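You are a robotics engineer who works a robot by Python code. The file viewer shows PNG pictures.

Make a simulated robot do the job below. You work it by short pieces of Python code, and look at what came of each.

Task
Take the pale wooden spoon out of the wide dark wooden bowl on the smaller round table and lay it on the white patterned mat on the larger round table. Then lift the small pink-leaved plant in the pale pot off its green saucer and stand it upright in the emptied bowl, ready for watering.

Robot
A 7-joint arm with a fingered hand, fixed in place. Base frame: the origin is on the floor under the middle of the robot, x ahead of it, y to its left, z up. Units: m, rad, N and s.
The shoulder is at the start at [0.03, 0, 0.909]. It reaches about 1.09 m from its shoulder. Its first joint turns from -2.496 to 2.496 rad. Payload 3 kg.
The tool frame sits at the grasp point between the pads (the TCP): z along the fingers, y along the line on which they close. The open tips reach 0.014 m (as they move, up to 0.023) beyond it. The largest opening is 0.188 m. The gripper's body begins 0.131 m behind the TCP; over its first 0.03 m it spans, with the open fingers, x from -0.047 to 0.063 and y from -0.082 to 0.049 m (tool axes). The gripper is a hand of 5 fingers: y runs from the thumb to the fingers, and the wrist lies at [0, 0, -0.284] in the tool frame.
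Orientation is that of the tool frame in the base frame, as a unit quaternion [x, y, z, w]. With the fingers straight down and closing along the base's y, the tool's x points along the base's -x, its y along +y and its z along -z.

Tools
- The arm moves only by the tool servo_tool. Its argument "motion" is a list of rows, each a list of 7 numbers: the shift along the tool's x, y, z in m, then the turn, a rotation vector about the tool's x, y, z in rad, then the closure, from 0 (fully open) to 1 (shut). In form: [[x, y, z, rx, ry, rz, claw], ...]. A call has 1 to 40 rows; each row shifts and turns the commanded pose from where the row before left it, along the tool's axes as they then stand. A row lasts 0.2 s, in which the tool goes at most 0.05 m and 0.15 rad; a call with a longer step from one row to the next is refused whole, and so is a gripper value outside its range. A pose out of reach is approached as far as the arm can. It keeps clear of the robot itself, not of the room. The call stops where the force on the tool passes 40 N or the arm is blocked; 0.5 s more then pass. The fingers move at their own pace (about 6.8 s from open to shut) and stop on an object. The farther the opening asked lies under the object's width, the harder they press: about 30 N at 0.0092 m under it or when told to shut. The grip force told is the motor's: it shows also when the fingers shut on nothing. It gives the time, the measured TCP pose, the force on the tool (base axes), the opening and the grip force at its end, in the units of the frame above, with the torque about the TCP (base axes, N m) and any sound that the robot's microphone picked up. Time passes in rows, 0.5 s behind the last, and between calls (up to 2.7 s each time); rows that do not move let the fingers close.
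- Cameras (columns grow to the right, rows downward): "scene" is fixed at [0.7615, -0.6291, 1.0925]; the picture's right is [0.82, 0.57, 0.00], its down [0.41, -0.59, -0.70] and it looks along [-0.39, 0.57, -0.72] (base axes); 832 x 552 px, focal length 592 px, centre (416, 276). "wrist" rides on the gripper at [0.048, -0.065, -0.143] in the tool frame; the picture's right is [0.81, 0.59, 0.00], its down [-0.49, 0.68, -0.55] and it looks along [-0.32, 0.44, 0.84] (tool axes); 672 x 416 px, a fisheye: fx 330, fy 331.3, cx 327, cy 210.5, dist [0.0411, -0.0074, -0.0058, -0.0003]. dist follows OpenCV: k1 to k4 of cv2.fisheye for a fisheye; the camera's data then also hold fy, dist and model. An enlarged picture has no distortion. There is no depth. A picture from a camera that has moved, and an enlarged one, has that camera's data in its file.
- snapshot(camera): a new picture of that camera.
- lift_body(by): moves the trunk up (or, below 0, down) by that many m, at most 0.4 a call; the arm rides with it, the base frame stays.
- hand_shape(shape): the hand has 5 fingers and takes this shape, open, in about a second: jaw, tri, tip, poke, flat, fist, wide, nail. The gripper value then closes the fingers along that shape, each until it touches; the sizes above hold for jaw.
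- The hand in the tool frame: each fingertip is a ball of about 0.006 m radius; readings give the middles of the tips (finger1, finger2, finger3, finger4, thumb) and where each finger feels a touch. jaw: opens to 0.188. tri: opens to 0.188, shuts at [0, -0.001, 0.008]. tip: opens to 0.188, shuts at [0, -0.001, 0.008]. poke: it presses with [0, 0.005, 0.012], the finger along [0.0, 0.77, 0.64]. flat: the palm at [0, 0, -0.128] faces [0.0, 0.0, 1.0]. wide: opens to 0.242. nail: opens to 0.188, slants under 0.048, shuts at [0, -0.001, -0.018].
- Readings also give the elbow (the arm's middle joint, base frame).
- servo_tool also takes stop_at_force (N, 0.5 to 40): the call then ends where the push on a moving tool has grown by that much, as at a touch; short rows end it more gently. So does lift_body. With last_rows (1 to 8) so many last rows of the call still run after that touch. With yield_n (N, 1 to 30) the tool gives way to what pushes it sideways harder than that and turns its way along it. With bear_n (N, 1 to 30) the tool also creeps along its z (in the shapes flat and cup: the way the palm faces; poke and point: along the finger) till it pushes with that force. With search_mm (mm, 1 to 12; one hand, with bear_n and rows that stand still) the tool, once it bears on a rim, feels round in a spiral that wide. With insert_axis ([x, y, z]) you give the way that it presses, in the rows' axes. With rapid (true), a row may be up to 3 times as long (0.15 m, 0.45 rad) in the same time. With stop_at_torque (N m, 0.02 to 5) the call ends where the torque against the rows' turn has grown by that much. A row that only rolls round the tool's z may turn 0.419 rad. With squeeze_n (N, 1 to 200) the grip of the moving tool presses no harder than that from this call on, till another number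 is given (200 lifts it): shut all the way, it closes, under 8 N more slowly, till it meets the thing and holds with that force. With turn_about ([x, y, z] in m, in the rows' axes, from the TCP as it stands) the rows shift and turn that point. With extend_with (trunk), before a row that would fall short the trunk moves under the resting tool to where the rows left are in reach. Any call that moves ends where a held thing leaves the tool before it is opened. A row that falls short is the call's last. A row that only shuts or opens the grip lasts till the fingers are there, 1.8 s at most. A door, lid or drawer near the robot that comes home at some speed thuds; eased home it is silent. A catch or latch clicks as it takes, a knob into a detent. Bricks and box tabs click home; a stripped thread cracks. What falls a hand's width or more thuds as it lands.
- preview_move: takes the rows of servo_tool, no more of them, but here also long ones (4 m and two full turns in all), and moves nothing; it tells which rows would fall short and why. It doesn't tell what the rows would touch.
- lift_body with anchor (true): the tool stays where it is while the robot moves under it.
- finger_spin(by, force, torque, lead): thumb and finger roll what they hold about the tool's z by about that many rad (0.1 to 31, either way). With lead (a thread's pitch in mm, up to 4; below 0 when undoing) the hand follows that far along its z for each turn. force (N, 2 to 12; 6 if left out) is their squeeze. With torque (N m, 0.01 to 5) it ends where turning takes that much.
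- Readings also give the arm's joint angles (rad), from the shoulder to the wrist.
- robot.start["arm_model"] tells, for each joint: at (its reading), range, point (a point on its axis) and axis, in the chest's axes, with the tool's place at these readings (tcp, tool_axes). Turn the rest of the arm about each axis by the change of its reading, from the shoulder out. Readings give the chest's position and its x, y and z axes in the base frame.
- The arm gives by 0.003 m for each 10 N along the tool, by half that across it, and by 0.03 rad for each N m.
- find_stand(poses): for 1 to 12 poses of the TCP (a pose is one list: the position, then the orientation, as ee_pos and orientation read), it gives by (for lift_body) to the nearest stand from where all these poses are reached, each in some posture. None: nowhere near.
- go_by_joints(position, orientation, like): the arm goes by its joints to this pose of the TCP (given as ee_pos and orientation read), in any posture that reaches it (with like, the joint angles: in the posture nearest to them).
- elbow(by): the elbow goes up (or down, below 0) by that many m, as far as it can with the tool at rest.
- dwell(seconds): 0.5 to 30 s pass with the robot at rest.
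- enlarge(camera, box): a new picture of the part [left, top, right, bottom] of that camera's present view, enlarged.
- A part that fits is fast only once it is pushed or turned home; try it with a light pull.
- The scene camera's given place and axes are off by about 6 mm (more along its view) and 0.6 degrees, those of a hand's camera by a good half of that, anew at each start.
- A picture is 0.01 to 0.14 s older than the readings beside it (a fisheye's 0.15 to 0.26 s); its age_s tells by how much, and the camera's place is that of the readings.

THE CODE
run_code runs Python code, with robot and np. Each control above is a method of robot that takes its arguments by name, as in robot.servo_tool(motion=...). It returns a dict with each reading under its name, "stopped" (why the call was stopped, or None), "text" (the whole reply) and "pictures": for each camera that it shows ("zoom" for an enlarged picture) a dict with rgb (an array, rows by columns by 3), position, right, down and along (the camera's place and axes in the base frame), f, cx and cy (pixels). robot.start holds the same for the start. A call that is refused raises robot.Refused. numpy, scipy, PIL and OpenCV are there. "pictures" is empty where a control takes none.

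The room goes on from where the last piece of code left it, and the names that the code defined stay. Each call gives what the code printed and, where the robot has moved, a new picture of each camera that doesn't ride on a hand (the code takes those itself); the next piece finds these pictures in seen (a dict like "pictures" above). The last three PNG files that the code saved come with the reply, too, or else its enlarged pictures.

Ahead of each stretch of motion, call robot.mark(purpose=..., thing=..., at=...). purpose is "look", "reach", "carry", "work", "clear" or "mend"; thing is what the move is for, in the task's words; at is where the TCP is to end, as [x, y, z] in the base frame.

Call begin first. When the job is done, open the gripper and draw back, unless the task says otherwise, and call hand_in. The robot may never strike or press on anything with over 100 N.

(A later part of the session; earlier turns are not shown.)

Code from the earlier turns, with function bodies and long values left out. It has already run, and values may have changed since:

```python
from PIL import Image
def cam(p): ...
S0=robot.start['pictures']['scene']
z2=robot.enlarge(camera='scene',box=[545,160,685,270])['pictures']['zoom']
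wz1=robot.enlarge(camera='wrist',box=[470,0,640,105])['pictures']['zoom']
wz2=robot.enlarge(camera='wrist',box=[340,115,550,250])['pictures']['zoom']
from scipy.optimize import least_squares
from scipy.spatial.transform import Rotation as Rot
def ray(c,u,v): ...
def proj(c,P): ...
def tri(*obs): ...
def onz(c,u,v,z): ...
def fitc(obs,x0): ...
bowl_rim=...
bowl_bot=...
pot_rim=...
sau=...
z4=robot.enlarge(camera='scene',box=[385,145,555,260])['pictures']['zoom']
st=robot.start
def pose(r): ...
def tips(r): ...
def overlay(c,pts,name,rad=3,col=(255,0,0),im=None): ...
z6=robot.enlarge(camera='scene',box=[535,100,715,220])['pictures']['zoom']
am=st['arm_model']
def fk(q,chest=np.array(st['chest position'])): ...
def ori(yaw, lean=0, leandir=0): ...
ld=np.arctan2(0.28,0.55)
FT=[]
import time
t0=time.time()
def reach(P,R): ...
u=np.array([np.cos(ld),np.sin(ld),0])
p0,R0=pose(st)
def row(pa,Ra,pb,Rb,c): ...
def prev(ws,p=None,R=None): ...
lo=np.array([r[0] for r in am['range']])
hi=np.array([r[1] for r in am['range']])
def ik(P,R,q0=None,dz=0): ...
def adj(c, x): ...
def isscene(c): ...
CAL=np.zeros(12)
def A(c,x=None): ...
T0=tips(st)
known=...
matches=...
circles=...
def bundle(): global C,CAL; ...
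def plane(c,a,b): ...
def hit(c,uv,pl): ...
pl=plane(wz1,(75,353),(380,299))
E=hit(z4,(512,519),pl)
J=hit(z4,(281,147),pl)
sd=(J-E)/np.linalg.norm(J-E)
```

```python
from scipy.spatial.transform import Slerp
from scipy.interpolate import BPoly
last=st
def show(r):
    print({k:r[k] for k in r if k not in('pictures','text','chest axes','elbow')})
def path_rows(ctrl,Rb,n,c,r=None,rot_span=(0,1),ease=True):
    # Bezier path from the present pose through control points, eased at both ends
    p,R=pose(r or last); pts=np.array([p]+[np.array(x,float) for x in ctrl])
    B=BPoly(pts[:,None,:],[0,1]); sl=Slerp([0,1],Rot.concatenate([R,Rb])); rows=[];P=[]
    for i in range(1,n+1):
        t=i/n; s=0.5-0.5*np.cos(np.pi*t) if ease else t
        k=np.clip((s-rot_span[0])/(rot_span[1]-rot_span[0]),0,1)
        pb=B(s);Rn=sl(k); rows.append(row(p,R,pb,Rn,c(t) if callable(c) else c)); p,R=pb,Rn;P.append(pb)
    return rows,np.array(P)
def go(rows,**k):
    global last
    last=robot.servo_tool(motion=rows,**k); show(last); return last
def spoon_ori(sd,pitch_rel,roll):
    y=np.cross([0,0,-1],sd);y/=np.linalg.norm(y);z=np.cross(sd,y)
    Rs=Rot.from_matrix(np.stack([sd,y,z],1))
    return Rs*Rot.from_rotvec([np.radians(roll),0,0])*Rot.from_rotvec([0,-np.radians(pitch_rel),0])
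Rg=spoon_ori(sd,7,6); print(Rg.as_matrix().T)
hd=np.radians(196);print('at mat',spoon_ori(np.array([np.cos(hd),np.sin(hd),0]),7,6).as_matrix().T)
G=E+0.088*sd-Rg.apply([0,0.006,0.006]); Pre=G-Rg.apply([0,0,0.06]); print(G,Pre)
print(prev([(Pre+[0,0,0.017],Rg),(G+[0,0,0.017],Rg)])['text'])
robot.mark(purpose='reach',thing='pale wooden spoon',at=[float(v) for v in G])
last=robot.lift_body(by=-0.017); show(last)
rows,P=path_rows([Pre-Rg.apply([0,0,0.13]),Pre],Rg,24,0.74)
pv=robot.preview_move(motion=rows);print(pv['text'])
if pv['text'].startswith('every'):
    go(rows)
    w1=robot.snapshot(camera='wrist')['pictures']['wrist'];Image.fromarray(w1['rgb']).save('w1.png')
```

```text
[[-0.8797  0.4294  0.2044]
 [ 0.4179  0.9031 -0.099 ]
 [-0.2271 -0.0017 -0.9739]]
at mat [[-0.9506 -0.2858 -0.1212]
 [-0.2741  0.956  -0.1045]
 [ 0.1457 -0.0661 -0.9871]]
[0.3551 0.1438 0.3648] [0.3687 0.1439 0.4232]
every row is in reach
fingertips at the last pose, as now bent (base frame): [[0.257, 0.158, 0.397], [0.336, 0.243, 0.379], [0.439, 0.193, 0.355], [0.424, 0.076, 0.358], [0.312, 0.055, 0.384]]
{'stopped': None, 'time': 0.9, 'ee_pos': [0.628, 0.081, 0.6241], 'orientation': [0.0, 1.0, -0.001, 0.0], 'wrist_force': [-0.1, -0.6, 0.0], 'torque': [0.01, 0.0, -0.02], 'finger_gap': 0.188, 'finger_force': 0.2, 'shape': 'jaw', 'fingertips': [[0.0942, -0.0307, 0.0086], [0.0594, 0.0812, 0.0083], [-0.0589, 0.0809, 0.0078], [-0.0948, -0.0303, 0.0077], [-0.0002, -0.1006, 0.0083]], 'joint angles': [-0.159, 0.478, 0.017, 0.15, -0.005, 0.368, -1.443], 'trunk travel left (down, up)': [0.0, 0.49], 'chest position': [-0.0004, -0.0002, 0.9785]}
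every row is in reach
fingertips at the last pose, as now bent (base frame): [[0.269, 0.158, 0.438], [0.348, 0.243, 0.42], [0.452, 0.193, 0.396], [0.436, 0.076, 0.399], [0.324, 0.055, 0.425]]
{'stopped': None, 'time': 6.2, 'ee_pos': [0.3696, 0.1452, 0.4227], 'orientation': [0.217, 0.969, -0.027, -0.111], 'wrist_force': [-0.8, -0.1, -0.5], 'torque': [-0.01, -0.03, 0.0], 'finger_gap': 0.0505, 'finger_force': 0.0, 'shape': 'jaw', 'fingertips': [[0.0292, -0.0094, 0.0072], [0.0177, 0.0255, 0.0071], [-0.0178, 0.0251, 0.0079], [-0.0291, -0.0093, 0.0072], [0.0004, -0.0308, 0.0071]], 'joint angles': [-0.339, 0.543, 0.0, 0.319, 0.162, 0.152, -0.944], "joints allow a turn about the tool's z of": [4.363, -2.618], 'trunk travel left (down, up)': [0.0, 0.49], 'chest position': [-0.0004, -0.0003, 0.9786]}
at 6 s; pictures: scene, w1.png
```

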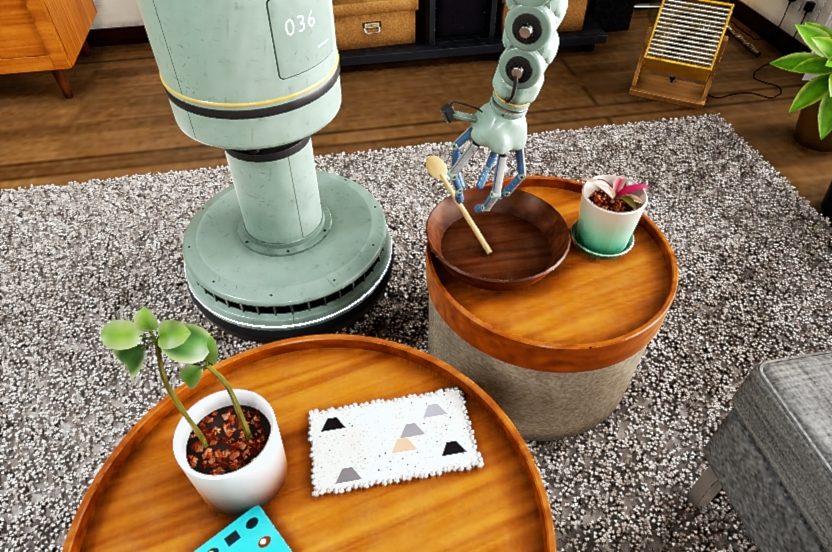

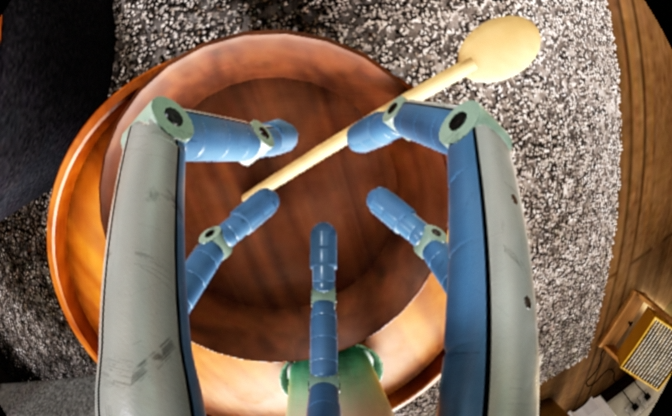

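```python
r1=last
wa=robot.enlarge(camera='wrist',box=[220,5,560,230])['pictures']['zoom']
overlay(A(wa),[E,J,C['stip'],E+0.088*sd]+list(tips(r1)),'wa.png',rad=4)
wb=robot.enlarge(camera='wrist',box=[90,20,470,380])['pictures']['zoom']
def circ(p,n=36): return [[p[0]+p[3]*np.cos(a),p[1]+p[3]*np.sin(a),p[2]] for a in np.linspace(0,2*np.pi,n,endpoint=False)]
overlay(A(wb),circ(C['bowl_rim'])+circ(C['bowl_bot'])+circ(C['sau']),'wb.png',rad=2,col=(0,255,255))
za=robot.enlarge(camera='scene',box=[400,135,570,260])['pictures']['zoom']
overlay(A(za),[E,J]+list(tips(r1)),'za.png',rad=14)
print(proj(A(wa),[E,J,C['stip']]),proj(A(za),tips(r1)))
```

```text
[[ 54.6881 524.8479]
 [421.5108 297.8428]
 [569.6681 197.035 ]] [[309.8101 224.6946]
 [391.6812 223.9774]
 [435.9344 283.9288]
 [384.2782 322.3436]
 [303.7263 284.7462]]
at 6 s; pictures: wa.png, wb.png, za.png
```

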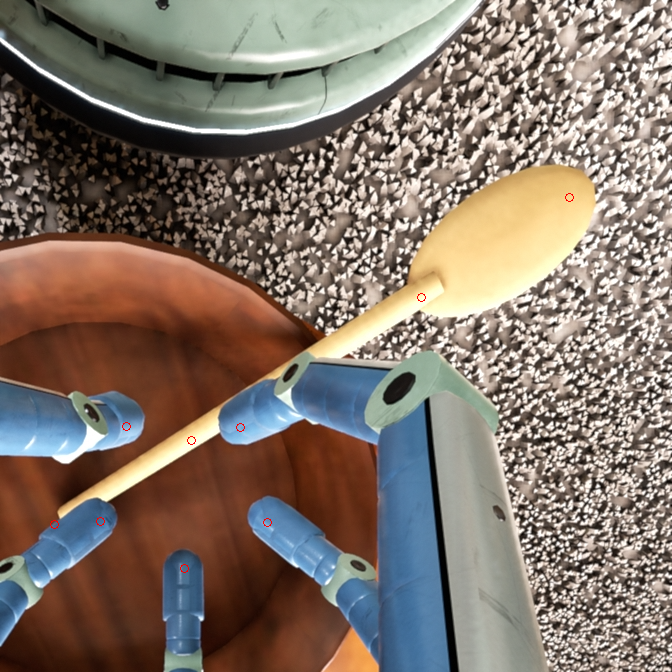

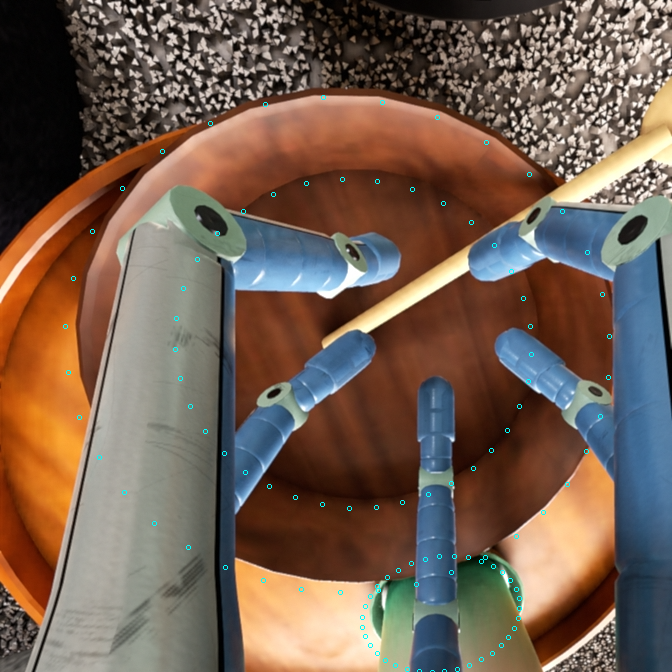

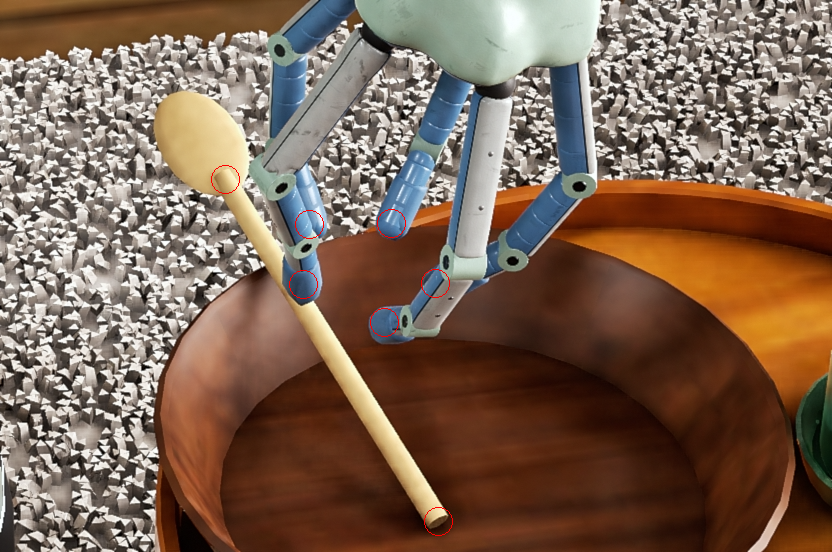

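```python
T1=tips(r1)
known+=[(za,T1[0],311,222,.0015),(za,T1[1],392,223,.0015),(za,T1[3],386,325,.0015),(za,T1[4],304,287,.0015),
        (wa,T1[0],239,425,.001),(wa,T1[1],266,516,.001),(wa,T1[2],184,566,.001),(wa,T1[3],99,516,.001),(wa,T1[4],126,422,.001)]
matches['stip'].append((wa,587,177)); matches['sjun'].append((wa,440,281))
matches['send']=[(z4,512,519),(wa,60,518)]
bowl_rim.append((wb,[(77,320),(88,255),(130,185),(200,126),(280,96),(360,87),(440,103),(510,140),(555,183),(585,452),(550,500),(490,550),(400,579),(340,581),(280,570),(240,552)]))
bowl_bot.append((wb,[(255,200),(300,177),(355,169),(410,178),(465,205),(500,240),(530,285),(538,325),(525,395),(495,445),(460,475),(400,497),(340,498),(285,482)]))
bundle()
pls=[plane(wz1,(75,353),(380,299)),plane(wa,(100,493),(420,293)),plane(z4,(512,519),(281,147))]
N=np.array([p[1] for p in pls]); sd2=np.linalg.svd(N)[2][-1]; sd2*=np.sign(sd2@sd); print(sd2,sd)
E2=C['send'];d=(C['sjun']-E2);print(d/np.linalg.norm(d),np.linalg.norm(d),np.linalg.norm(C['stip']-E2))
p,R=pose(last)
for s in (0.0,0.06,0.09,0.12,0.19):
    q=E2+s*d/np.linalg.norm(d); print(s,q,R.inv().apply(q-p),[round(float((q-o)@n),4) for o,n in pls],np.hypot(*(q-C['bowl_rim'][:3])[:2]))
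```

```text
cal [ 0.0009 -0.0001 -0.0084 -0.0004  0.0043  0.0009  0.0007  0.0003  0.0019
  0.0028  0.0033 -0.0003] cost 22.33576146690519 max 2.3190462263001783
bowl_rim [0.4247 0.1412 0.361  0.1342]
bowl_bot [0.4252 0.1408 0.3199 0.1043]
pot_rim [0.5836 0.2829 0.4259 0.0585]
sau [0.5842 0.2808 0.3263 0.0602]
stip [0.228  0.2095 0.4121] [0.0008 0.001  0.0015]
sjun [0.2627 0.1978 0.3888] [0.001  0.0007 0.0003]
pink [0.6321 0.3281 0.433 ] [0.0003 0.0003]
green [0.6371 0.2347 0.4446] [0.0006 0.0006]
pale [0.5165 0.2779 0.4345] [0.0003 0.0003]
stem [0.5845 0.2848 0.4151] [0.0007 0.0007]
send [0.4285 0.1141 0.3257] [0.0003 0.0003]
[-0.8452  0.4232  0.3264] [-0.8454  0.4264  0.3216]
[-0.8451  0.427   0.3217] 0.19616703389235407 0.23829186505384833
0.0 [0.4285 0.1141 0.3257] [-0.0849  0.006   0.0812] [-0.0006, -0.0003, 0.0003] 0.02742976545895916
0.06 [0.3778 0.1397 0.345 ] [-0.0254  0.0062  0.0738] [-0.0004, -0.0001, 0.0003] 0.04698221581000592
0.09 [0.3524 0.1525 0.3547] [0.0044 0.0063 0.0701] [-0.0003, -0.0, 0.0003] 0.07317991205638524
0.12 [0.3271 0.1653 0.3643] [0.0342 0.0064 0.0664] [-0.0002, 0.0001, 0.0003] 0.10058299499628467
0.19 [0.2679 0.1952 0.3868] [0.1036 0.0066 0.0578] [-0.0, 0.0003, 0.0003] 0.16583970551954846
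at 6 s; pictures: none, as the robot has not moved
```

```python
E=E2; sd=d/np.linalg.norm(d)
G=p+R.apply([0.008,0.0,0.0642])
robot.mark(purpose='reach',thing='pale wooden spoon',at=[float(v) for v in G])
rows,P=path_rows([G],R,7,0.74)
go(rows)
p,R=pose(last); print(R.inv().apply(E+0.094*sd-p))
wa2=robot.enlarge(camera='wrist',box=[230,100,420,280])['pictures']['zoom']
za2=robot.enlarge(camera='scene',box=[400,145,570,270])['pictures']['zoom']
```

```text
{'stopped': None, 'time': 7.9, 'ee_pos': [0.3467, 0.1495, 0.3639], 'orientation': [0.218, 0.969, -0.026, -0.112], 'wrist_force': [-0.1, 0.4, -1.1], 'torque': [-0.03, -0.04, -0.02], 'finger_gap': 0.0505, 'finger_force': 0.1, 'shape': 'jaw', 'fingertips': [[0.0292, -0.0094, 0.0072], [0.0177, 0.0255, 0.0071], [-0.0178, 0.0251, 0.0079], [-0.0291, -0.0093, 0.0072], [0.0004, -0.0308, 0.0071]], 'joint angles': [-0.339, 0.607, -0.016, 0.283, 0.182, 0.138, -0.934], "joints allow a turn about the tool's z of": [4.363, -2.618], 'trunk travel left (down, up)': [0.0, 0.49], 'chest position': [-0.0004, -0.0002, 0.9786]}
[-0.0017  0.006   0.0072]
at 8 s; pictures: scene, 643_zoom.png, 644_zoom.png
```

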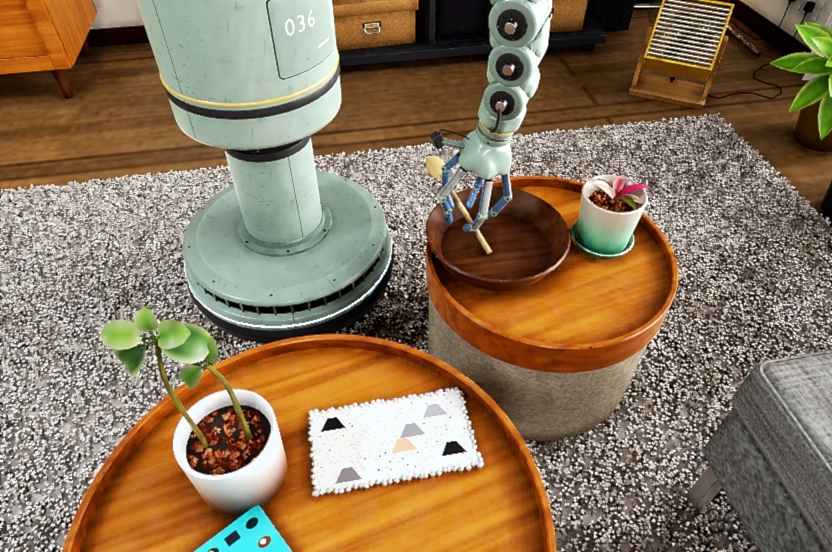

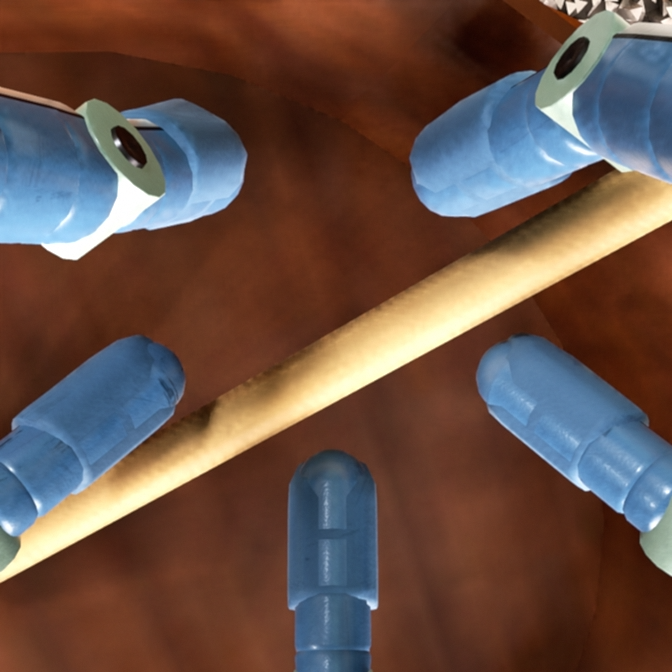

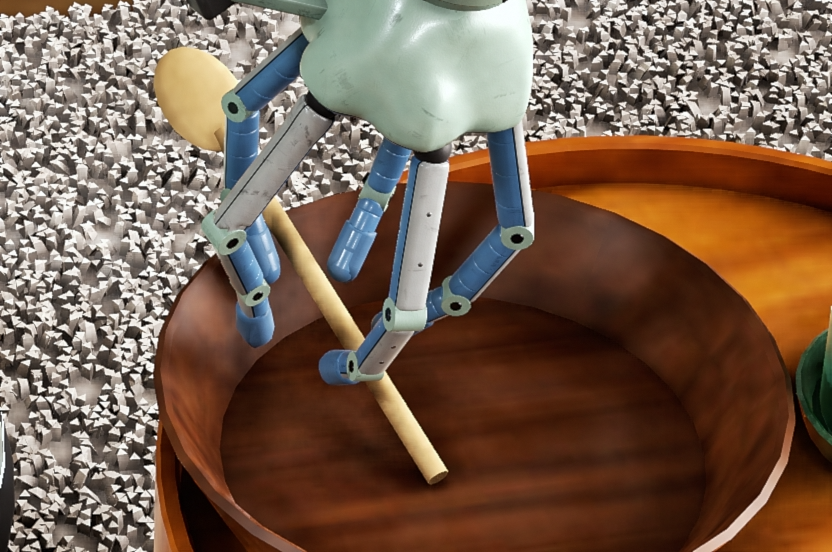

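```python
pl=plane(wa2,(100,487),(600,217))
for uv in [(320,290),(345,335)]: print(R.inv().apply(hit(za2,uv,pl)-p))
go([[0,0,0.0015,0,0,0,1],[0,0,0.0015,0,0,0,1]]+[[0,0,0,0,0,0,1]]*8,squeeze_n=10)
print(last['text'])
wa3=robot.enlarge(camera='wrist',box=[230,100,420,280])['pictures']['zoom']
za3=robot.enlarge(camera='scene',box=[400,145,570,270])['pictures']['zoom']
```

```text
[0.0118 0.0102 0.0132]
[-0.0093  0.013   0.0219]
{'stopped': None, 'time': 10.4, 'ee_pos': [0.3448, 0.1487, 0.3594], 'orientation': [0.218, 0.969, -0.026, -0.112], 'wrist_force': [-0.7, 0.1, -0.9], 'mean force': [0.2, -0.09, 0.1], 'torque': [0.0, -0.02, -0.01], 'finger_gap': 0.0028, 'finger_force': 0.1, 'shape': 'jaw', 'fingertips': [[0.0056, -0.0024, 0.0091], [0.0077, 0.0096, 0.0062], [-0.0081, 0.0112, 0.0059], [-0.0073, -0.0021, 0.0076], [0.0003, -0.0067, 0.0082]], 'joint angles': [-0.339, 0.611, -0.016, 0.281, 0.182, 0.136, -0.932], "joints allow a turn about the tool's z of": [4.363, -2.618], 'trunk travel left (down, up)': [0.0, 0.49], 'chest position': [-0.0004, -0.0002, 0.9786]}
time: 10.4
ee_pos: [0.3448, 0.1487, 0.3594]
orientation: [0.218, 0.969, -0.026, -0.112]
wrist_force: [-0.7, 0.1, -0.9]
mean force: [0.2, -0.09, 0.1]
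torque: [0.0, -0.02, -0.01]
finger_gap: 0.0028
finger_force: 0.1
shape: jaw
fingertips: [[0.0056, -0.0024, 0.0091], [0.0077, 0.0096, 0.0062], [-0.0081, 0.0112, 0.0059], [-0.0073, -0.0021, 0.0076], [0.0003, -0.0067, 0.0082]]
joint angles: [-0.339, 0.611, -0.016, 0.281, 0.182, 0.136, -0.932]
elbow: [0.3937, 0.1375, 0.8722]
joints allow a turn about the tool's z of: [4.363, -2.618]
trunk travel left (down, up): [0.0, 0.49]
chest position: [-0.0004, -0.0002, 0.9786]
chest axes: [[1.0, 0.0, 0.0], [0.0, 1.0, 0.0], [0.0, 0.0, 1.0]]
at 10 s; pictures: scene, 647_zoom.png, 648_zoom.png
```

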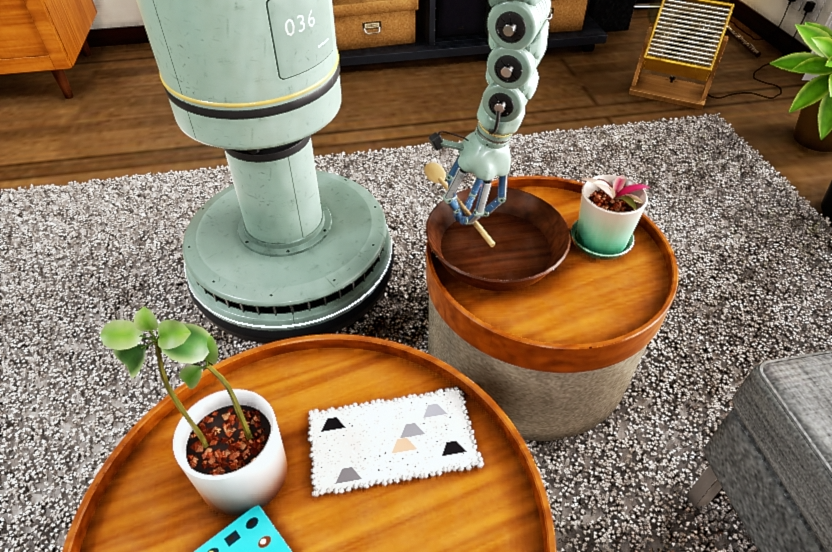

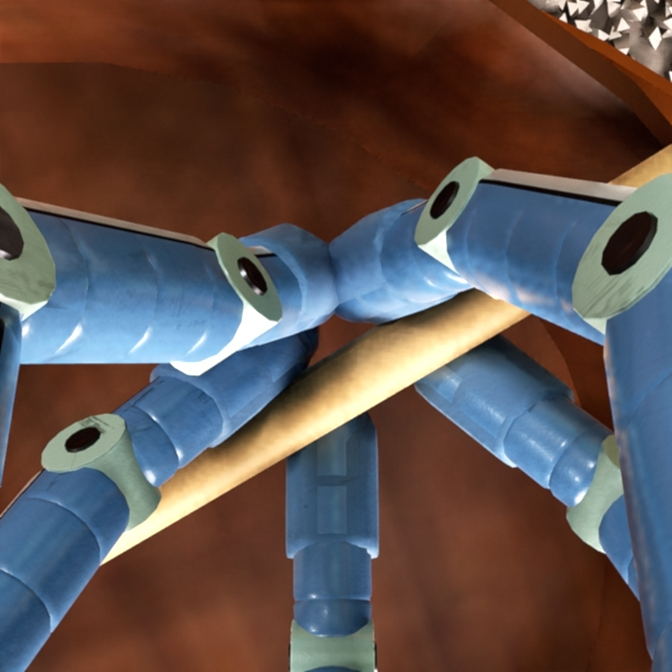

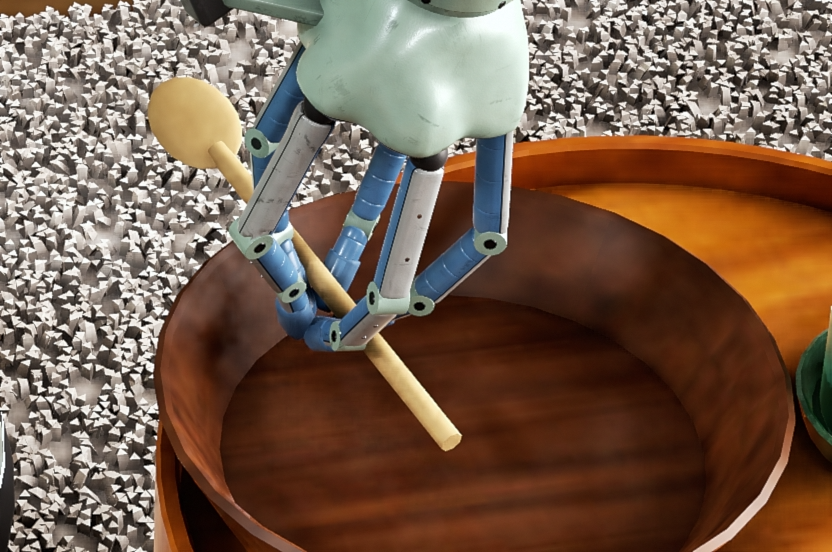

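```python
last=robot.dwell(seconds=0.5); print(last['text'])
p,R=pose(last)
pl=plane(wa3,(140,517),(480,305))
for uv in [(218,147),(330,290),(453,442)]:
    q=hit(za3,uv,pl);print(q,R.inv().apply(q-p))
wa4=robot.enlarge(camera='wrist',box=[120,10,660,330])['pictures']['zoom']
za4=robot.enlarge(camera='scene',box=[420,160,520,252])['pictures']['zoom']
```

```text
time: 11.4
ee_pos: [0.3447, 0.1487, 0.3594]
orientation: [0.218, 0.969, -0.026, -0.112]
wrist_force: [-0.2, -0.2, -0.2]
mean force: [-0.3, -0.09, -0.11]
torque: [0.02, 0.01, 0.0]
finger_gap: 0.0
finger_force: 2.7
shape: jaw
fingertips: [[0.0072, -0.0022, 0.0087], [0.0039, 0.0057, 0.0087], [-0.0049, 0.0075, 0.0084], [-0.0073, -0.0019, 0.0091], [0.0003, -0.0067, 0.0082]]
joint angles: [-0.339, 0.611, -0.016, 0.281, 0.182, 0.136, -0.932]
elbow: [0.3937, 0.1375, 0.8722]
trunk travel left (down, up): [0.0, 0.49]
chest position: [-0.0004, -0.0002, 0.9786]
chest axes: [[1.0, 0.0, 0.0], [0.0, 1.0, 0.0], [0.0, 0.0, 1.0]]
[0.2588 0.2013 0.3745] [0.1012 0.0103 0.0048]
[0.3466 0.156  0.362 ] [ 0.002   0.0071 -0.003 ]
[0.4359 0.1072 0.3555] [-0.0989  0.001  -0.017 ]
at 11 s; pictures: scene, 651_zoom.png, 652_zoom.png
```

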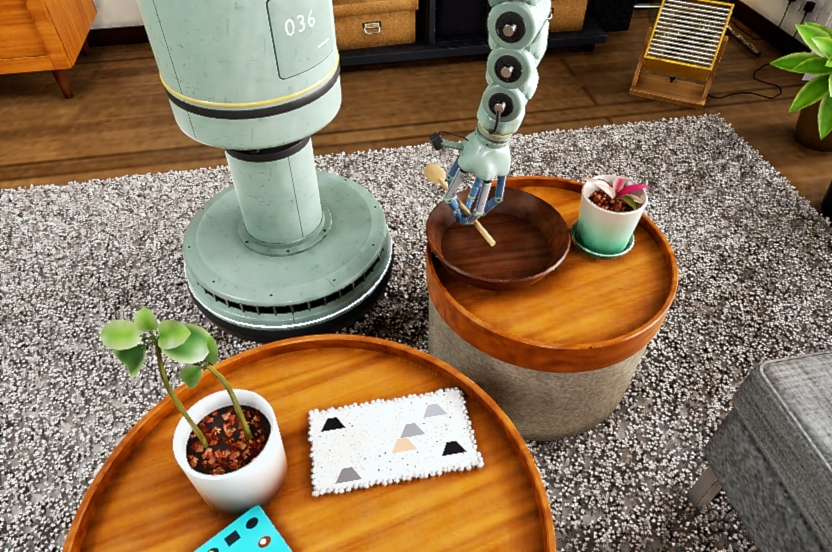

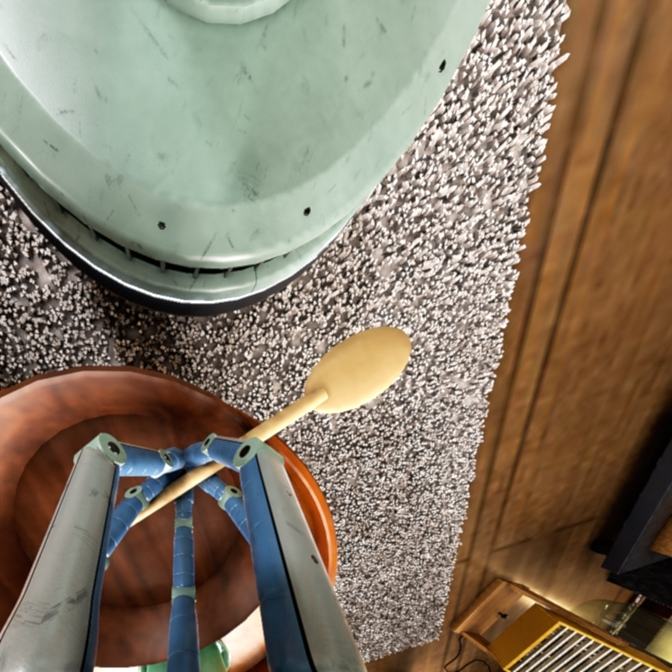

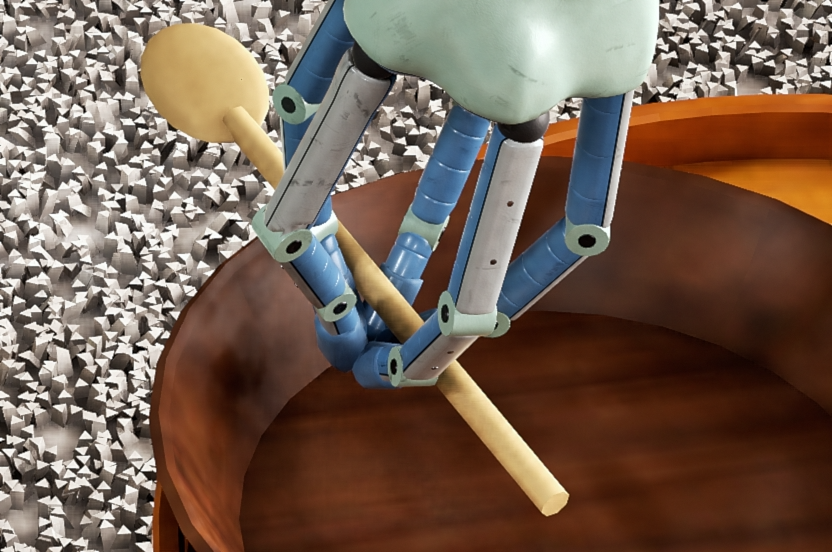

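```python
robot.mark(purpose='mend',thing='pale wooden spoon',at=[float(v) for v in p+R.apply([0,0,-0.06])])
go([[0,0,0,0,0,0,0.72]]*2)
wa5=robot.enlarge(camera='wrist',box=[160,40,560,300])['pictures']['zoom']
za5=robot.enlarge(camera='scene',box=[400,145,570,270])['pictures']['zoom']
```

```text
{'stopped': None, 'time': 12.9, 'ee_pos': [0.3448, 0.1487, 0.3594], 'orientation': [0.218, 0.969, -0.026, -0.112], 'wrist_force': [-0.2, 1.0, -0.7], 'mean force': [0.05, 0.02, -0.08], 'torque': [0.0, 0.02, 0.0], 'finger_gap': 0.0527, 'finger_force': 0.1, 'shape': 'jaw', 'fingertips': [[0.0311, -0.0102, 0.0068], [0.0192, 0.0262, 0.0076], [-0.0185, 0.0261, 0.0083], [-0.0312, -0.0101, 0.0084], [-0.0002, -0.0316, 0.0066]], 'joint angles': [-0.339, 0.611, -0.016, 0.281, 0.182, 0.136, -0.932], "joints allow a turn about the tool's z of": [4.363, -2.618], 'trunk travel left (down, up)': [0.0, 0.49], 'chest position': [-0.0004, -0.0002, 0.9786]}
at 13 s; pictures: scene, 655_zoom.png, 656_zoom.png
```

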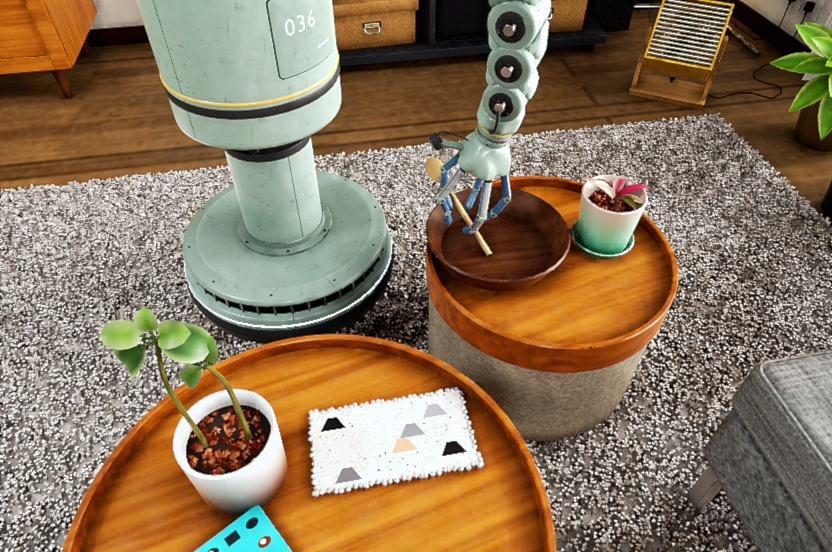

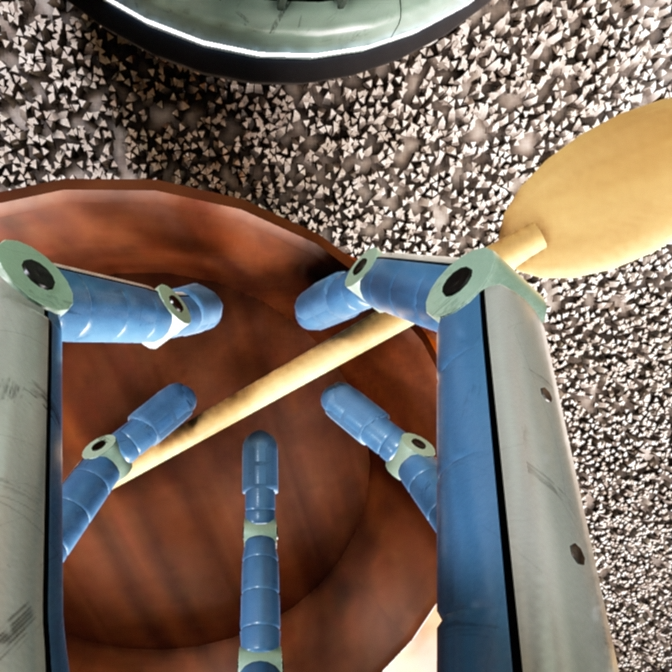

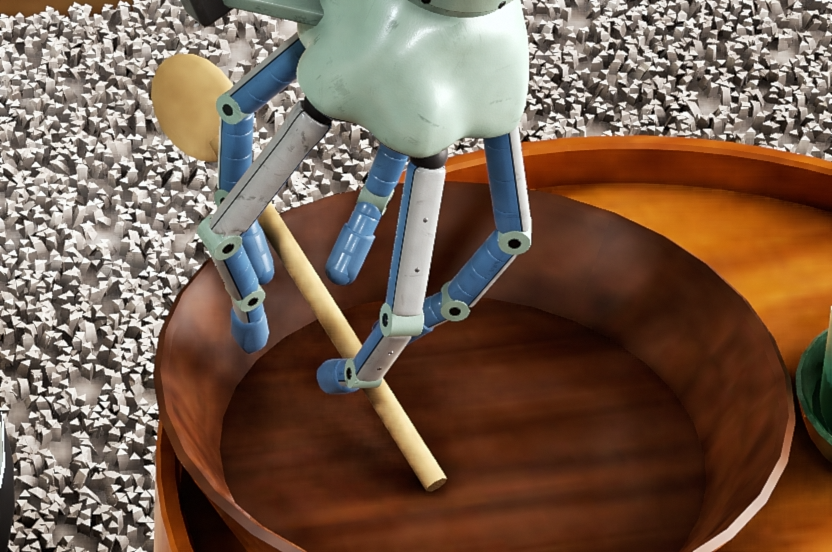

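```python
p,R=pose(last)
rows,P=path_rows([p+R.apply([0,0,-0.04]),p+R.apply([0,0,-0.05]),p+R.apply([0.015,0.007,-0.06])],R,6,0.72)
go(rows)
last=robot.hand_shape(shape='tri'); show(last); r2=last
wa6=robot.enlarge(camera='wrist',box=[190,5,560,240])['pictures']['zoom']
za6=robot.enlarge(camera='scene',box=[390,125,590,265])['pictures']['zoom']
```

```text
{'stopped': None, 'time': 14.5, 'ee_pos': [0.3471, 0.1614, 0.4203], 'orientation': [0.217, 0.969, -0.026, -0.111], 'wrist_force': [0.0, -0.1, -0.2], 'torque': [-0.01, 0.04, -0.04], 'finger_gap': 0.0526, 'finger_force': 0.0, 'shape': 'jaw', 'fingertips': [[0.0307, -0.0094, 0.0087], [0.0192, 0.0262, 0.0076], [-0.0185, 0.0261, 0.0083], [-0.0312, -0.0101, 0.0084], [-0.0002, -0.0316, 0.0066]], 'joint angles': [-0.333, 0.541, -0.044, 0.337, 0.229, 0.129, -0.927], "joints allow a turn about the tool's z of": [4.363, -2.618], 'trunk travel left (down, up)': [0.0, 0.49], 'chest position': [-0.0004, -0.0002, 0.9786]}
{'stopped': None, 'time': 15.4, 'ee_pos': [0.3475, 0.1614, 0.4202], 'orientation': [0.217, 0.969, -0.026, -0.112], 'wrist_force': [-0.3, 1.0, 0.0], 'torque': [0.03, -0.01, 0.01], 'finger_gap': 0.181, 'finger_force': 0.1, 'shape': 'tri', 'fingertips': [[0.1353, -0.0437, -0.0148], [0.058, 0.08, 0.008], [-0.0587, 0.0797, 0.0081], [-0.1352, -0.0438, -0.0155], [0.0005, -0.0999, 0.0086]], 'joint angles': [-0.333, 0.541, -0.044, 0.337, 0.227, 0.131, -0.929], 'trunk travel left (down, up)': [0.0, 0.49], 'chest position': [-0.0004, -0.0002, 0.9786]}
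at 15 s; pictures: scene, 660_zoom.png, 661_zoom.png
```

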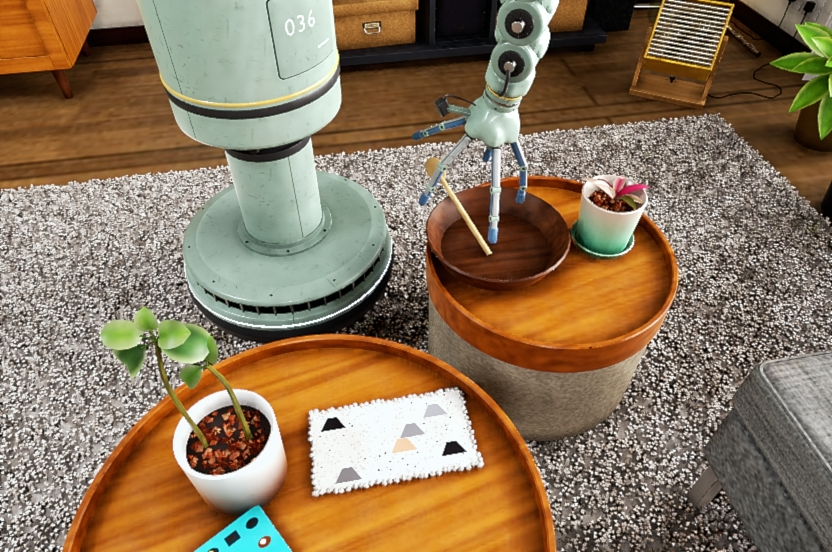

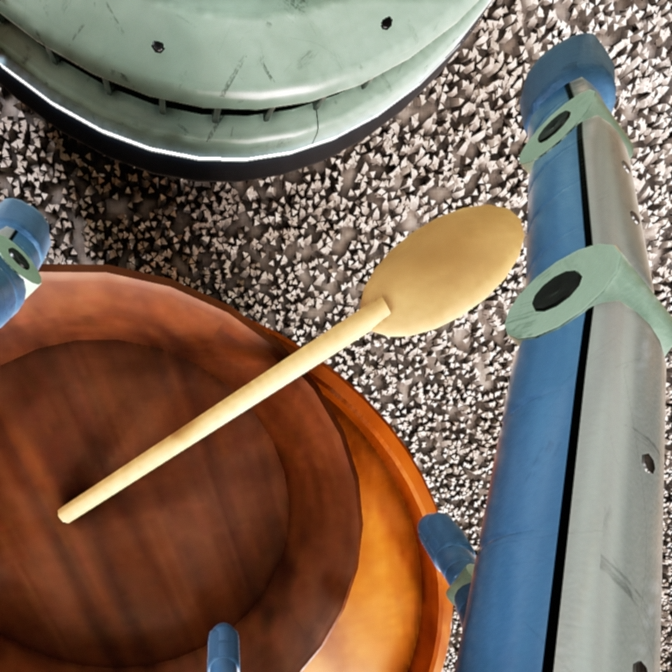

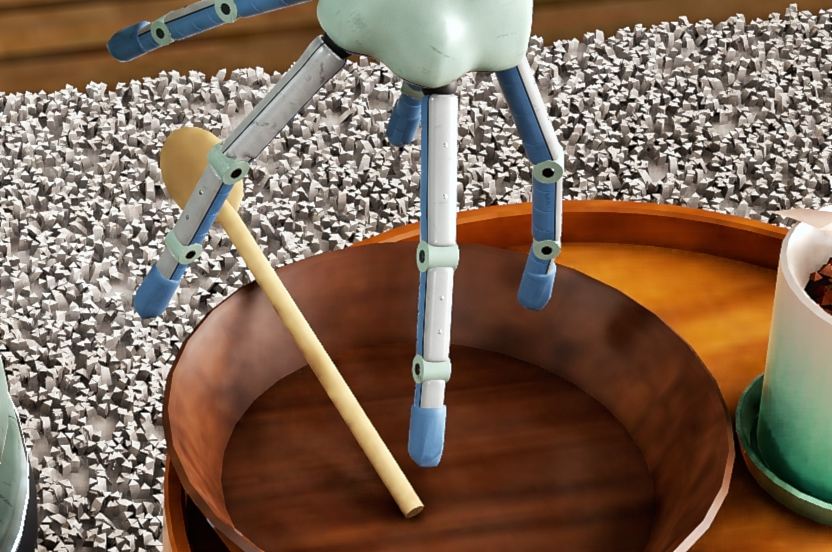

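```python
T2=tips(r2)
print(proj(A(za6),T2))
known+=[(za6,T2[0],124,46,.0015),(za6,T2[1],402,131,.0015),(za6,T2[2],533,294,.0015),(za6,T2[3],426,449,.0015),(za6,T2[4],150,302,.0015)]
matches['send2']=[(za6,414,511),(wa6,63,517)]
bowl_rim.append((wa6,[(60,265),(150,275),(220,300),(280,338),(335,410),(358,480),(362,545),(345,605),(305,665)]))
bowl_bot.append((wa6,[(10,358),(80,340),(150,347),(210,373),(265,430),(288,500),(280,570),(255,615),(150,668),(40,655)]))
bundle()
p,R=pose(last)
E=C['send2']
J=hit(wa6,(386,305),plane(za6,(414,511),(226,215)))
print(E,J,np.linalg.norm(J-E))
print('junction from wrist views',tri((A(wa6),386,305),(A(wa5),541,235)))
# junction: on its wrist ray, at the known handle length from the end
o,dd=ray(A(wa6),386,305); L=np.linalg.norm(C['sjun']-C['send']); print('L',L)
pls=[plane(wa6,(63,517),(386,305)),plane(wa5,(140,464),(541,235)),plane(za6,(414,511),(226,215))]
sd=(J-E)/np.linalg.norm(J-E); print(sd)
for s in (0,0.09,0.11,0.12,0.196):
    q=E+s*sd; print(s,q,R.inv().apply(q-p),[round(float((q-o)@n),4) for o,n in pls],np.hypot(*(q-C['bowl_rim'][:3])[:2]))
```

```text
[[123.5405  46.4986]
 [399.0595 132.5335]
 [529.2875 294.4502]
 [425.9462 448.6902]
 [152.5278 300.7524]]
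cal [ 0.0018  0.0002 -0.0079 -0.      0.0035  0.0001  0.0006  0.0003  0.0023
  0.0037  0.0037  0.0013] cost 30.632606748189648 max 2.8736072301614524
bowl_rim [0.4242 0.1419 0.3603 0.1344]
bowl_bot [0.4249 0.1414 0.3194 0.1046]
pot_rim [0.5836 0.2822 0.4266 0.0584]
sau [0.5841 0.2803 0.327  0.0601]
stip [0.2275 0.2101 0.4115] [0.0007 0.0007 0.0013]
sjun [0.2625 0.1981 0.3886] [0.0009 0.0009 0.0002]
pink [0.6319 0.3267 0.4341] [0.0003 0.0003]
green [0.6369 0.234  0.4453] [0.0006 0.0006]
pale [0.5165 0.2774 0.4349] [0.0002 0.0002]
stem [0.5844 0.2839 0.4159] [0.0008 0.0008]
send [0.4282 0.1141 0.3256] [0.0001 0.0001]
send2 [0.4291 0.112  0.3241] [0.0007 0.0007]
[0.4291 0.112  0.3241] [0.2619 0.1953 0.3834] 0.19591892759303423
junction from wrist views (array([0.2633, 0.1938, 0.3875]), [0.00034349162013300075, 0.0003434916201330241])
L 0.19616863174535132
[-0.8532  0.4248  0.3025]
0 [0.4291 0.112  0.3241] [-0.1127 -0.0013  0.075 ] [-0.0006, -0.0021, 0.0006] 0.030314381717559045
0.09 [0.3523 0.1503 0.3513] [-0.0232 -0.0013  0.066 ] [-0.0003, -0.0017, 0.0003] 0.07239920677948253
0.11 [0.3352 0.1588 0.3574] [-0.0033 -0.0013  0.064 ] [-0.0003, -0.0016, 0.0003] 0.09055912752067198
0.12 [0.3267 0.163  0.3604] [ 0.0067 -0.0013  0.063 ] [-0.0002, -0.0015, 0.0002] 0.09976553874305609
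0.196 [0.2618 0.1953 0.3834] [ 0.0823 -0.0013  0.0553] [0.0, -0.0012, -0.0] 0.17090329127612444
at 15 s; pictures: none, as the robot has not moved
```

```python
def fit_head(obs,E,sd):
    y=np.cross([0,0,-1],sd);y/=np.linalg.norm(y);z=np.cross(sd,y);M0=np.stack([sd,y,z],1)
    def res(x):
        M=M0@Rot.from_rotvec([x[3],0,0]).as_matrix()@Rot.from_rotvec([0,x[4],0]).as_matrix(); c0=E+M0@x[:3]; ax=x[5:8]; r=[]
        for c,pts in obs:
            for uv in pts:
                o,d=ray(A(c),*uv); o2=M.T@(o-c0)/ax; d2=M.T@d/ax; d2/=np.linalg.norm(d2)
                q=o2-d2*(o2@d2); n=np.linalg.norm(q); r.append((n-1)/np.linalg.norm(q/n/ax)/0.0005)
        r.append((x[7]-0.004)/0.002)
        return r
    s=least_squares(res,[0.21,0,0,0,0,0.028,0.02,0.004],x_scale=[.01,.01,.01,.3,.3,.01,.01,.01]);return s.x,s.cost
print('now',fit_head([(wa6,[(362,295),(375,268),(400,243),(430,223),(460,209),(490,205),(512,213),(523,235),(516,262),(495,291),(465,315),(430,331),(400,336),(378,332)]),
 (za6,[(160,160),(166,138),(187,126),(210,132),(222,143),(166,187),(180,207),(243,195)]),(za5,[(152,90),(160,63),(183,53),(210,61),(230,82),(158,120),(180,149),(208,162)])],E,sd))
sd0=(C['sjun']-C['send'])/L
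print('start',fit_head([(wa,[(409,275),(420,245),(447,212),(490,181),(535,166),(570,168),(592,185),(594,215),(575,250),(535,287),(490,309),(445,318)]),
 (z4,[(203,88),(213,61),(238,51),(268,62),(295,92),(307,128),(210,118),(232,148),(260,163)]),(wz1,[(372,283),(410,257),(465,244),(500,251),(511,270),(495,297),(455,321),(400,333),(368,326)])],C['send'],sd0))
```

```text
now (array([ 0.2162,  0.0008,  0.0003, -0.4994, -0.0043,  0.0301,  0.0189,
        0.0045]), np.float64(4.434509663955229))
start (array([ 0.2159,  0.0002,  0.0028, -0.2121,  0.0123,  0.0295,  0.0192,
        0.0038]), np.float64(5.59668076864337))
at 15 s; pictures: none, as the robot has not moved
```

```python
J=np.array([0.2626,0.1945,0.3855]); sd=(J-E)/np.linalg.norm(J-E)
Rg=spoon_ori(sd,5,-9)
H=E+0.116*sd; G=H-Rg.apply([0,-0.001,0.008]); print(H,G)
robot.mark(purpose='reach',thing='pale wooden spoon',at=[float(v) for v in G])
rows,P=path_rows([p,G],Rg,29,0.81,rot_span=(0,0.9))
pv=robot.preview_move(motion=rows);print(pv['text'])
if pv['text'].startswith('every'):
    go(rows); r3=last
    p,R=pose(last); print(R.inv().apply(H-p))
    wa7=robot.enlarge(camera='wrist',box=[230,100,420,280])['pictures']['zoom']
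    za7=robot.enlarge(camera='scene',box=[400,155,540,260])['pictures']['zoom']
    line=[p+R.apply([x,-0.001,0.008-0.087*x]) for x in (-0.03,-0.015,0,0.015,0.03)]
    overlay(A(wa7),line+list(tips(last)),'wa7.png',rad=5)
    overlay(A(za7),line+list(tips(last)),'za7.png',rad=4)
```

```text
[0.3304 0.1609 0.3605] [0.3319 0.1599 0.3683]
every row is in reach
fingertips at the last pose, as now bent (base frame): [[0.197, 0.178, 0.408], [0.321, 0.257, 0.386], [0.421, 0.205, 0.359], [0.431, 0.058, 0.346], [0.283, 0.075, 0.345]]
{'stopped': None, 'time': 24.2, 'ee_pos': [0.3331, 0.16, 0.3685], 'orientation': [0.242, 0.96, 0.1, -0.096], 'wrist_force': [-0.1, 0.9, -0.4], 'torque': [0.04, -0.03, -0.03], 'finger_gap': 0.034, 'finger_force': 0.0, 'shape': 'tri', 'fingertips': [[0.1385, -0.0453, -0.0193], [0.0136, 0.0194, 0.0083], [-0.0143, 0.0195, 0.0086], [-0.1369, -0.0456, -0.0176], [0.0, -0.024, 0.0083]], 'joint angles': [0.195, 0.6, -0.291, 0.344, 1.297, 0.051, -1.997], "joints allow a turn about the tool's z of": [5.411, -2.443], 'trunk travel left (down, up)': [0.0, 0.49], 'chest position': [0.0009, 0.0008, 0.977]}
[ 0.0009 -0.0017  0.0083]
at 24 s; pictures: scene, wa7.png, za7.png
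```

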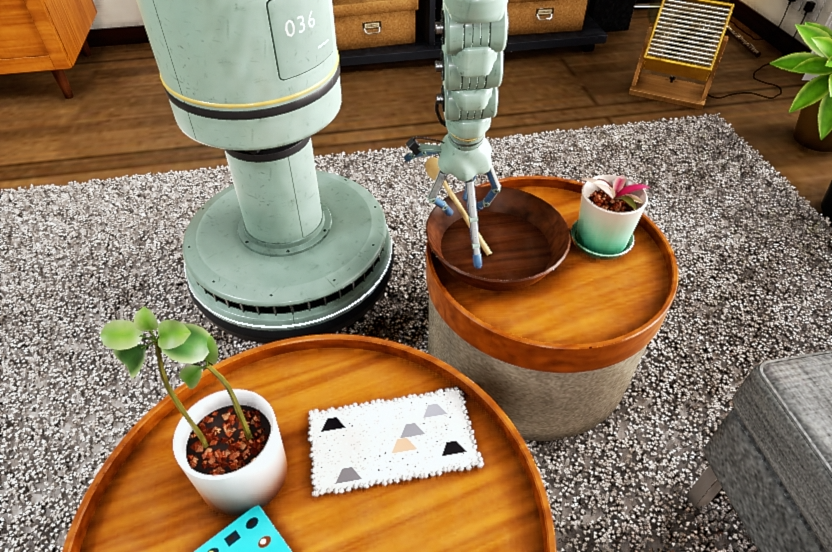

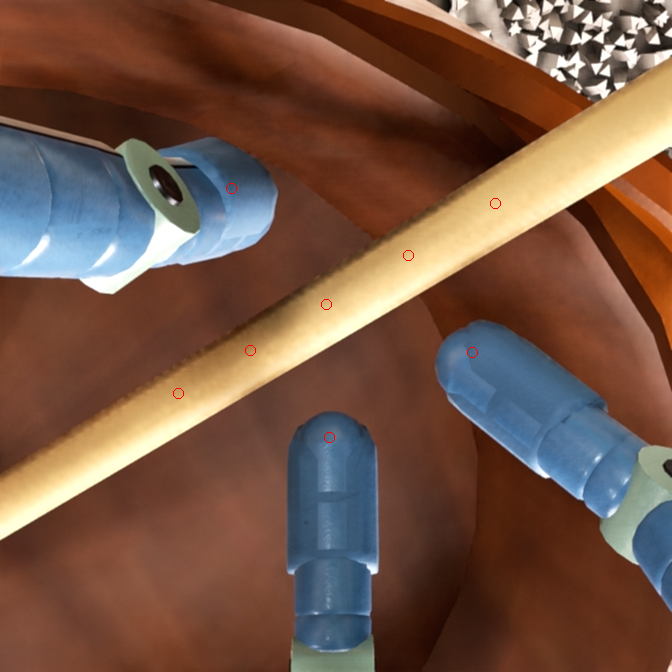

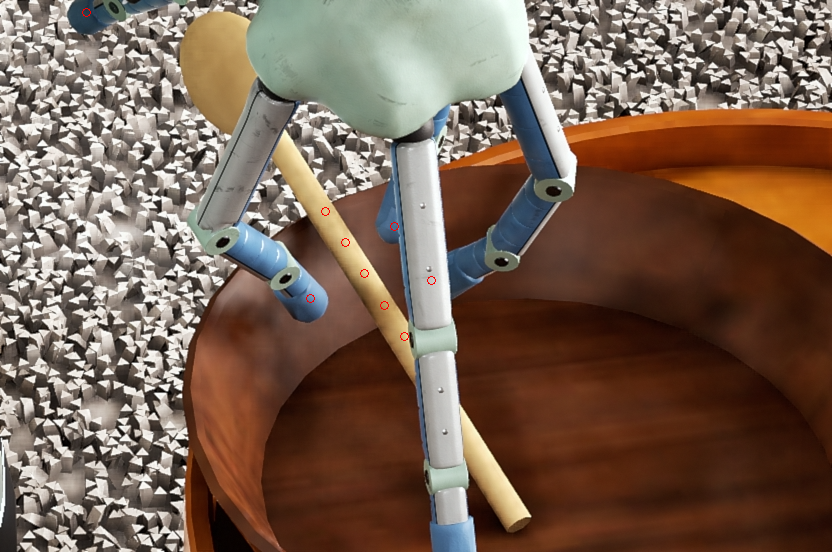

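```python
go([[0,0,0,0,0,0,1]]*5,squeeze_n=10); print(last['text'])
wa8=robot.enlarge(camera='wrist',box=[230,100,420,280])['pictures']['zoom']
za8=robot.enlarge(camera='scene',box=[400,155,540,260])['pictures']['zoom']
```

```text
{'stopped': None, 'time': 26.9, 'ee_pos': [0.3331, 0.1601, 0.3684], 'orientation': [0.242, 0.96, 0.1, -0.096], 'wrist_force': [-0.1, 1.6, -1.2], 'mean force': [0.1, 0.08, -0.02], 'torque': [0.0, -0.01, -0.01], 'finger_gap': 0.0067, 'finger_force': 10.3, 'shape': 'tri', 'fingertips': [[0.103, -0.0326, 0.0045], [0.0049, 0.0071, 0.0067], [-0.0053, 0.0074, 0.0086], [-0.1164, -0.0373, 0.0003], [0.0004, -0.0107, 0.0076]], 'touch': [None, [0.0052, 0.0038, 0.0069], [-0.0038, 0.0047, 0.0075], None, [0.0002, -0.0069, 0.008]], 'joint angles': [0.195, 0.6, -0.293, 0.344, 1.297, 0.051, -1.997], "joints allow a turn about the tool's z of": [5.411, -2.443], 'trunk travel left (down, up)': [0.0, 0.49], 'chest position': [0.0009, 0.0008, 0.977]}
time: 26.9
ee_pos: [0.3331, 0.1601, 0.3684]
orientation: [0.242, 0.96, 0.1, -0.096]
wrist_force: [-0.1, 1.6, -1.2]
mean force: [0.1, 0.08, -0.02]
torque: [0.0, -0.01, -0.01]
finger_gap: 0.0067
finger_force: 10.3
shape: tri
fingertips: [[0.103, -0.0326, 0.0045], [0.0049, 0.0071, 0.0067], [-0.0053, 0.0074, 0.0086], [-0.1164, -0.0373, 0.0003], [0.0004, -0.0107, 0.0076]]
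touch: [-, [0.0052, 0.0038, 0.0069], [-0.0038, 0.0047, 0.0075], -, [0.0002, -0.0069, 0.008]]
joint angles: [0.195, 0.6, -0.293, 0.344, 1.297, 0.051, -1.997]
elbow: [0.3891, 0.0548, 0.8762]
joints allow a turn about the tool's z of: [5.411, -2.443]
trunk travel left (down, up): [0.0, 0.49]
chest position: [0.0009, 0.0008, 0.977]
chest axes: [[1.0, 0.0, 0.0], [0.0, 1.0, 0.0], [0.0, 0.0, 1.0]]
at 27 s; pictures: scene, 669_zoom.png, 670_zoom.png
```

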